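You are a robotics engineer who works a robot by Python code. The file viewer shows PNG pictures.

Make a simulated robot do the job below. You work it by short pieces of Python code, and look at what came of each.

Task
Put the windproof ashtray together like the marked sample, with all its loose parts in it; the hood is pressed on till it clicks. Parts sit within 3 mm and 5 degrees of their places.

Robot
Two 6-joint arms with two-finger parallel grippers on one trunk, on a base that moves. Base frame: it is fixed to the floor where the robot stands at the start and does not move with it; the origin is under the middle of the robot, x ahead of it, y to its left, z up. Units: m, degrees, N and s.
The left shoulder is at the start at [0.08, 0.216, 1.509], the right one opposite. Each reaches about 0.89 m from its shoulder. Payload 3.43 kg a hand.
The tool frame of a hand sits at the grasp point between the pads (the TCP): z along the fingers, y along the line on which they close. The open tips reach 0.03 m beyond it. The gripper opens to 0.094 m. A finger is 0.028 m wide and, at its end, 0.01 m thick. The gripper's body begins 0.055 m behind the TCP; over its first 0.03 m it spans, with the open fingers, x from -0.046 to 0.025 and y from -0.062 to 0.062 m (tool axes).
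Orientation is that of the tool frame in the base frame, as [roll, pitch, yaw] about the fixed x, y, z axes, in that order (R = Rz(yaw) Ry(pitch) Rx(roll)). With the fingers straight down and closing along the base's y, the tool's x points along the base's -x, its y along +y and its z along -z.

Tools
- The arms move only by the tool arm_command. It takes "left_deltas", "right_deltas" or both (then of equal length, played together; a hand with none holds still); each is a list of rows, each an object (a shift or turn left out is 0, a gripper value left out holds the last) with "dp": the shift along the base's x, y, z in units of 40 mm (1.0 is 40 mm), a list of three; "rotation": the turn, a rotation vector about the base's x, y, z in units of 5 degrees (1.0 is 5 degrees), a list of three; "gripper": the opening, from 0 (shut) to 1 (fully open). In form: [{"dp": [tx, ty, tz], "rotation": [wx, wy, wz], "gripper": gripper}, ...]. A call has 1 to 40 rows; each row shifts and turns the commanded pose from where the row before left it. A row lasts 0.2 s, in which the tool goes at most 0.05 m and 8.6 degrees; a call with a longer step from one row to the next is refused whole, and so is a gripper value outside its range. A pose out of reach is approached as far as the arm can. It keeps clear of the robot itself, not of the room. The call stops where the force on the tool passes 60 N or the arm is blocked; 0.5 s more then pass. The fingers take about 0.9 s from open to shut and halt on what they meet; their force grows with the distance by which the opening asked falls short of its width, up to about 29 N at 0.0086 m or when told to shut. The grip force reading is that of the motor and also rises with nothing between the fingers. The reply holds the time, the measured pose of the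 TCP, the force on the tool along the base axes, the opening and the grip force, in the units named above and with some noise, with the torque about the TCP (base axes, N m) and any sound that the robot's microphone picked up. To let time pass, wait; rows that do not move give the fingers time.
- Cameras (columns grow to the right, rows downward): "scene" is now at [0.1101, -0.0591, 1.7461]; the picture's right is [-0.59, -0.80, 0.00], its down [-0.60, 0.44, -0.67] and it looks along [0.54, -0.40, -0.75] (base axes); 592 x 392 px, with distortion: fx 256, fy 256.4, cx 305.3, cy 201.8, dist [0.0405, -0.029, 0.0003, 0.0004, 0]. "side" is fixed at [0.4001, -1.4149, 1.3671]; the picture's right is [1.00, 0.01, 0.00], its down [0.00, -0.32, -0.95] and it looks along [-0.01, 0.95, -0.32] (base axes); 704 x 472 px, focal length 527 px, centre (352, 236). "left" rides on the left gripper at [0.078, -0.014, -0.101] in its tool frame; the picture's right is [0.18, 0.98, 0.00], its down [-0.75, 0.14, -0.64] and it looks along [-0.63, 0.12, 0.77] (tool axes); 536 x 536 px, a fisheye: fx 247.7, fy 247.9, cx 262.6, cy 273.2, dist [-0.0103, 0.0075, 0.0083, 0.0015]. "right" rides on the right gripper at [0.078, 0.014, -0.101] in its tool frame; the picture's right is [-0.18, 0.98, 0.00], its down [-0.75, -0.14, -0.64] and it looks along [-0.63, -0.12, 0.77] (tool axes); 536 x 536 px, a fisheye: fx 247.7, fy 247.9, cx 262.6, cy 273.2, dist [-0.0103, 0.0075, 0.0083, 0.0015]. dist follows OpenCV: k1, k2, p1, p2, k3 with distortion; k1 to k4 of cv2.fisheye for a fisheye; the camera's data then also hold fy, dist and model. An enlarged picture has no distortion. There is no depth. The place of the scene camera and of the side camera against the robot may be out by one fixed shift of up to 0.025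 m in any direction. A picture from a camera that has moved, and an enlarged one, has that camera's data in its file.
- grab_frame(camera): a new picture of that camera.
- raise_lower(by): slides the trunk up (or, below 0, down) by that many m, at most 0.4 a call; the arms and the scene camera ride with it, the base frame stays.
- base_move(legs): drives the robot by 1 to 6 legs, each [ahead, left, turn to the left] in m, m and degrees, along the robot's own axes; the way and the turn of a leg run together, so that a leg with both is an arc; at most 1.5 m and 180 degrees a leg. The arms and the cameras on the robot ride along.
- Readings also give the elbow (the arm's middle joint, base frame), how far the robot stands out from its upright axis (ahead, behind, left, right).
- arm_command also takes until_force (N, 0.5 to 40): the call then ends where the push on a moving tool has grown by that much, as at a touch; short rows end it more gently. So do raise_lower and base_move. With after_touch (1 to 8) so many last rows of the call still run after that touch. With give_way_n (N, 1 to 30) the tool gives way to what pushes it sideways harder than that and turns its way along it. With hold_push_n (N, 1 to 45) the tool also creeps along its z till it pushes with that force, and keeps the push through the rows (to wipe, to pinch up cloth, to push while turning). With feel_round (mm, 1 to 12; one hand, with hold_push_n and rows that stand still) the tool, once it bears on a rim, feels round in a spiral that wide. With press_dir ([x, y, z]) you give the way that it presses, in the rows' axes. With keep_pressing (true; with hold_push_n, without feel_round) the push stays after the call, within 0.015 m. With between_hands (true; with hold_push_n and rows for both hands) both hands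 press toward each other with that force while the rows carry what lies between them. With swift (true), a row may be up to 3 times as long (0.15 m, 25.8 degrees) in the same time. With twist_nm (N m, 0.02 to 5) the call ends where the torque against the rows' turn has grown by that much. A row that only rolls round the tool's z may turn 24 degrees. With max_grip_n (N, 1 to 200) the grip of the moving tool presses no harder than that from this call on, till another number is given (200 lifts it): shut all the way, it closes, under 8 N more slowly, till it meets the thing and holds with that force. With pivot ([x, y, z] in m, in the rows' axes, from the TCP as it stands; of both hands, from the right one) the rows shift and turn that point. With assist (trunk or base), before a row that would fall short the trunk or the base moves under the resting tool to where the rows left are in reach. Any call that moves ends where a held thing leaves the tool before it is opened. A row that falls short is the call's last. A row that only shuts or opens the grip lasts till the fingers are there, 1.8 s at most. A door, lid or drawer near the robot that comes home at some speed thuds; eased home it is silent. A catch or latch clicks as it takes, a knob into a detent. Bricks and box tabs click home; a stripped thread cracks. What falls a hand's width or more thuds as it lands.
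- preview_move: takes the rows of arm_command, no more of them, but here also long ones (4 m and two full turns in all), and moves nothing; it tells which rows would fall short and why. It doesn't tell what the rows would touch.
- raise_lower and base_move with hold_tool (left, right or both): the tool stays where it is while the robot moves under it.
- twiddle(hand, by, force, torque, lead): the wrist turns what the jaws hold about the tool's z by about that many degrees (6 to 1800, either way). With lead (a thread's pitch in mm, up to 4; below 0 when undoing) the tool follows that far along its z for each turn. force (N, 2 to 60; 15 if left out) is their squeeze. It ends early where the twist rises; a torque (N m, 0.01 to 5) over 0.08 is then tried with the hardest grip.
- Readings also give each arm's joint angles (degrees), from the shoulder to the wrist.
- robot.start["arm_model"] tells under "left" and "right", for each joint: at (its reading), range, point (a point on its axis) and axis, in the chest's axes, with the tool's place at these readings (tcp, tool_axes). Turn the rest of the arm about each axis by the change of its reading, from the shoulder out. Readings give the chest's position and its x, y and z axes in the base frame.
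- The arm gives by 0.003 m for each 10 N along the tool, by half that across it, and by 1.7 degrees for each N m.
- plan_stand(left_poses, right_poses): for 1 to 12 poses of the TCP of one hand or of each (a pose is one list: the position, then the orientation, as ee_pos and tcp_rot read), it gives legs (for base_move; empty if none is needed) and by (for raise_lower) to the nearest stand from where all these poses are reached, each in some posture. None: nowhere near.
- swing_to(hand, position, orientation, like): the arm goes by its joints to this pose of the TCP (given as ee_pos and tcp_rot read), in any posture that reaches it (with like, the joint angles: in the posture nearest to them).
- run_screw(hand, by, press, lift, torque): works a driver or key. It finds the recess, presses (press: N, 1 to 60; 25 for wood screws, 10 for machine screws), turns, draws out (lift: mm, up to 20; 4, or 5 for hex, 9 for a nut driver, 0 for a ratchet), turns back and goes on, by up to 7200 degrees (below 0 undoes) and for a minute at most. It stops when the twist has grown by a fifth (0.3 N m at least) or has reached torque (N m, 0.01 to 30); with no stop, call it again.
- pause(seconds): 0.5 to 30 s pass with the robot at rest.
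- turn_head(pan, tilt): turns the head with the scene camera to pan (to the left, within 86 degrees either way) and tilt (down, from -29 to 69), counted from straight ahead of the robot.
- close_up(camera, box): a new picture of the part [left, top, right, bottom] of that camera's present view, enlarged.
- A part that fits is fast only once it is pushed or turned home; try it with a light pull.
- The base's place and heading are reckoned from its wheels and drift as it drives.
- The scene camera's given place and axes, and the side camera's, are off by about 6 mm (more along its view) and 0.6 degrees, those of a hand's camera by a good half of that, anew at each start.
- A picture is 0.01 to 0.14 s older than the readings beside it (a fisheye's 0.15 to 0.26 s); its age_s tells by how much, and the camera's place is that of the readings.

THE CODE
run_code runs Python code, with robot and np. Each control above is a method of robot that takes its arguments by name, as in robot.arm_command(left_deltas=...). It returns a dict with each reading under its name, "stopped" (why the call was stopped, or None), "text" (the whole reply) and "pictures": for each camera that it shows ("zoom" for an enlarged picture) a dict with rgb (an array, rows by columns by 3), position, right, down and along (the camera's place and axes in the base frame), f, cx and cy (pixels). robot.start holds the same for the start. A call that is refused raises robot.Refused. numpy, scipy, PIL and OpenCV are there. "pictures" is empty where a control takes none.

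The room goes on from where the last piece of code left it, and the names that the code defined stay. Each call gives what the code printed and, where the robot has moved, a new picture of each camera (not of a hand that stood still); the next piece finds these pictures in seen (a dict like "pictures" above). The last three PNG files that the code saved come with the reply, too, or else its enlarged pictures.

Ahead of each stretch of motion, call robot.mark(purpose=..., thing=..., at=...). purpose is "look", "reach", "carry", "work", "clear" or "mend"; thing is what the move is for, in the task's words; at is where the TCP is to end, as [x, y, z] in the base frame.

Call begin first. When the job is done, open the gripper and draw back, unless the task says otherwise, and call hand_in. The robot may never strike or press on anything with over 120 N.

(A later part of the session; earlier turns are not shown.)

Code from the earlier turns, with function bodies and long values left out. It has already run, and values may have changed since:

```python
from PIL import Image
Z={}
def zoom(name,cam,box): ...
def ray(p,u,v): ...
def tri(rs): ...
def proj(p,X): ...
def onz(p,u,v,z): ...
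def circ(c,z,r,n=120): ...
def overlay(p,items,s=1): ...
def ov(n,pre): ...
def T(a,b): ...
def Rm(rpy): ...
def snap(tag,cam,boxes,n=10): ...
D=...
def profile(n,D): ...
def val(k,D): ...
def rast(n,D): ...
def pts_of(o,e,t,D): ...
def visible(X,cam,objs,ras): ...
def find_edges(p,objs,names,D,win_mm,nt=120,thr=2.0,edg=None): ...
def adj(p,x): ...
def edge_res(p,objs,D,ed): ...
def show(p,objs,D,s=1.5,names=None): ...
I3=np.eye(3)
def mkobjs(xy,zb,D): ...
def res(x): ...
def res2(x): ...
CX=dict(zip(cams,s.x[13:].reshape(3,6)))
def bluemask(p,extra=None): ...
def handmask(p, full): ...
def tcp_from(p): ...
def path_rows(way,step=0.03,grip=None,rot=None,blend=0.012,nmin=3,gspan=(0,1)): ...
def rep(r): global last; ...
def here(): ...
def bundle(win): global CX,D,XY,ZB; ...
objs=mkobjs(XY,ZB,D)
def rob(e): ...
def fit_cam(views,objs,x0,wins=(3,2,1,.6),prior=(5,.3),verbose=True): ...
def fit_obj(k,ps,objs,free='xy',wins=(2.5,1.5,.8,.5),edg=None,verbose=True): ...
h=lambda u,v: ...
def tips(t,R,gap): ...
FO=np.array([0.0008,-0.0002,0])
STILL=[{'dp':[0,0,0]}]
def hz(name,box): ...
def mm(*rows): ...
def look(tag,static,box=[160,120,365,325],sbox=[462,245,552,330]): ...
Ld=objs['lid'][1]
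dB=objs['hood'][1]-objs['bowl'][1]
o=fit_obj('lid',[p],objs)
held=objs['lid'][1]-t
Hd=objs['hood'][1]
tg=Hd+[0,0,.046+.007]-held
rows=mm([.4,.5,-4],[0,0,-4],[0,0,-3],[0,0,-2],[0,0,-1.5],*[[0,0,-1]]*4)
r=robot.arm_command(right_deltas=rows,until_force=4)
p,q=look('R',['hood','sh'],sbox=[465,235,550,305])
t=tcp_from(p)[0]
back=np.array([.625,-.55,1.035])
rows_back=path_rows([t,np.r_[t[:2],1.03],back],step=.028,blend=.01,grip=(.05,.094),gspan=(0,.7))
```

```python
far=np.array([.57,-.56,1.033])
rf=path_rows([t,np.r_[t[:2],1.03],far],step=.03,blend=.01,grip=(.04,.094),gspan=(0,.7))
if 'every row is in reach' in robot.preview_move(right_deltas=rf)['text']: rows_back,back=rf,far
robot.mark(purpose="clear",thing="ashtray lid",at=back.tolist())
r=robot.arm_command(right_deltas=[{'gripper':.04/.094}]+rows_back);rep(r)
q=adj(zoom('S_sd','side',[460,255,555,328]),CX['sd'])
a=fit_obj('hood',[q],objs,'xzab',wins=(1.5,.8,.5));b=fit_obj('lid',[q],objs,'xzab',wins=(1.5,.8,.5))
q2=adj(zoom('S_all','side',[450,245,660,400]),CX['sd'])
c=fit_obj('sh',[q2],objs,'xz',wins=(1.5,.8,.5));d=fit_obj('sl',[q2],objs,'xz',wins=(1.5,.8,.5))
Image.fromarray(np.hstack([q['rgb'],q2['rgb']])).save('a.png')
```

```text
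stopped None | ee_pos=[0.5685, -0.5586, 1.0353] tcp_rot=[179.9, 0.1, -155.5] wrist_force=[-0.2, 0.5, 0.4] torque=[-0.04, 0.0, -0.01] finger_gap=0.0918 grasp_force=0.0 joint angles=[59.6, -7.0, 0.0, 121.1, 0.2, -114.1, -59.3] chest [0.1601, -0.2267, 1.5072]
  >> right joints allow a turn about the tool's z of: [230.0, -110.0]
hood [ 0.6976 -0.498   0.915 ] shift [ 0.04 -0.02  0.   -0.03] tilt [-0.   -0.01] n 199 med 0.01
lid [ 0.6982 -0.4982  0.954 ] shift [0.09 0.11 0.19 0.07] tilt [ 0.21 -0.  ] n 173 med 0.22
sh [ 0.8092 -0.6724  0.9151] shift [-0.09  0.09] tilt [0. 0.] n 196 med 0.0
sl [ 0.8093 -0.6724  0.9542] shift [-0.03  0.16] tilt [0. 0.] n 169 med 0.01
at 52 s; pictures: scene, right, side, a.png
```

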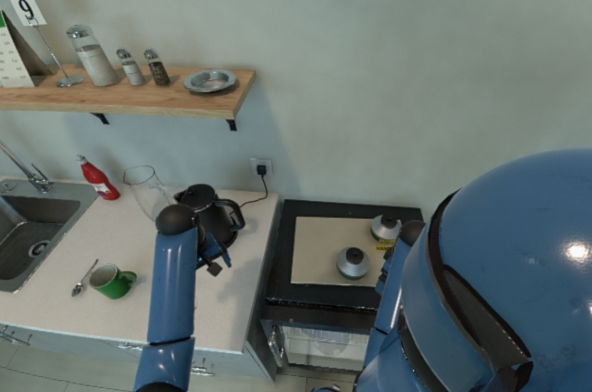

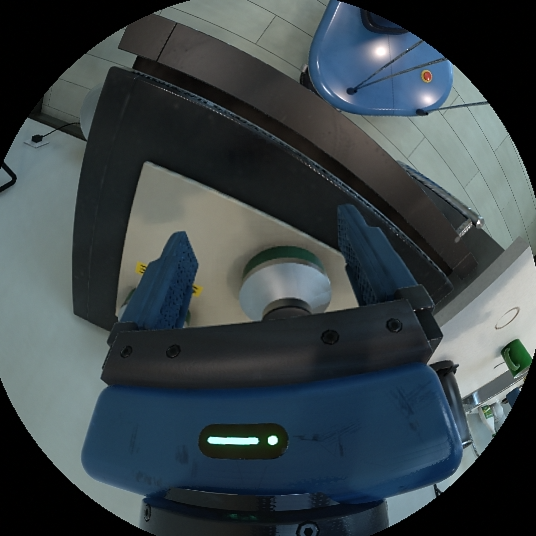

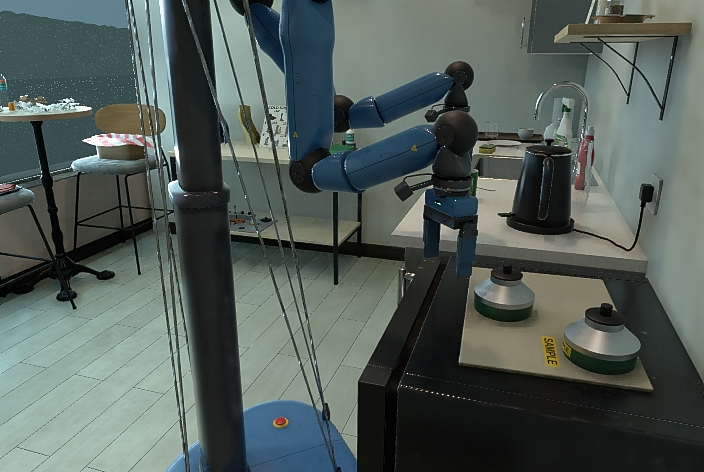

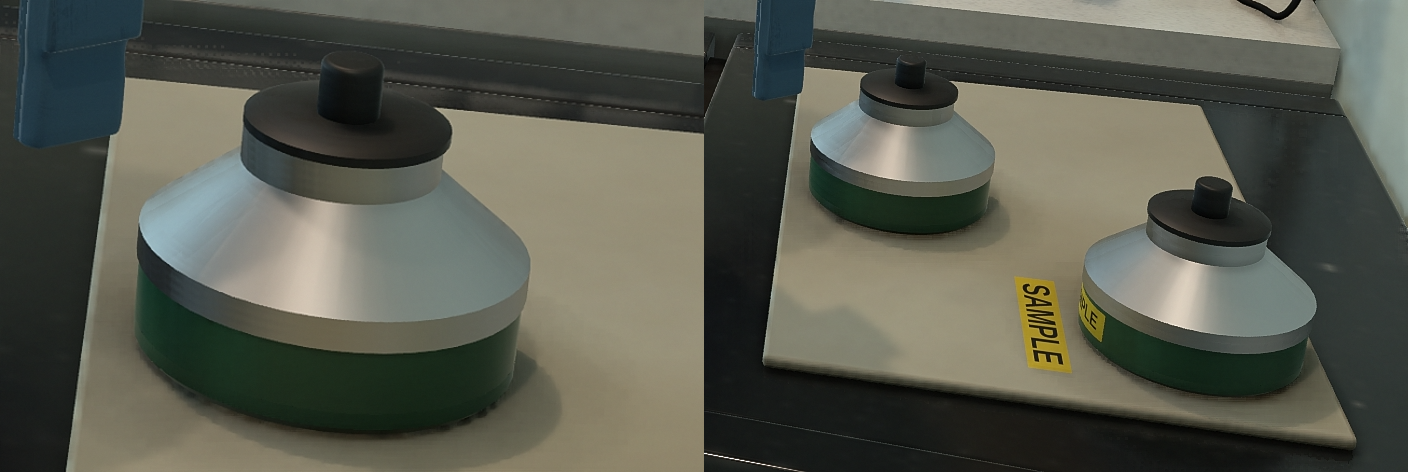

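Request:
hand_in()

```text
Handed in.
```

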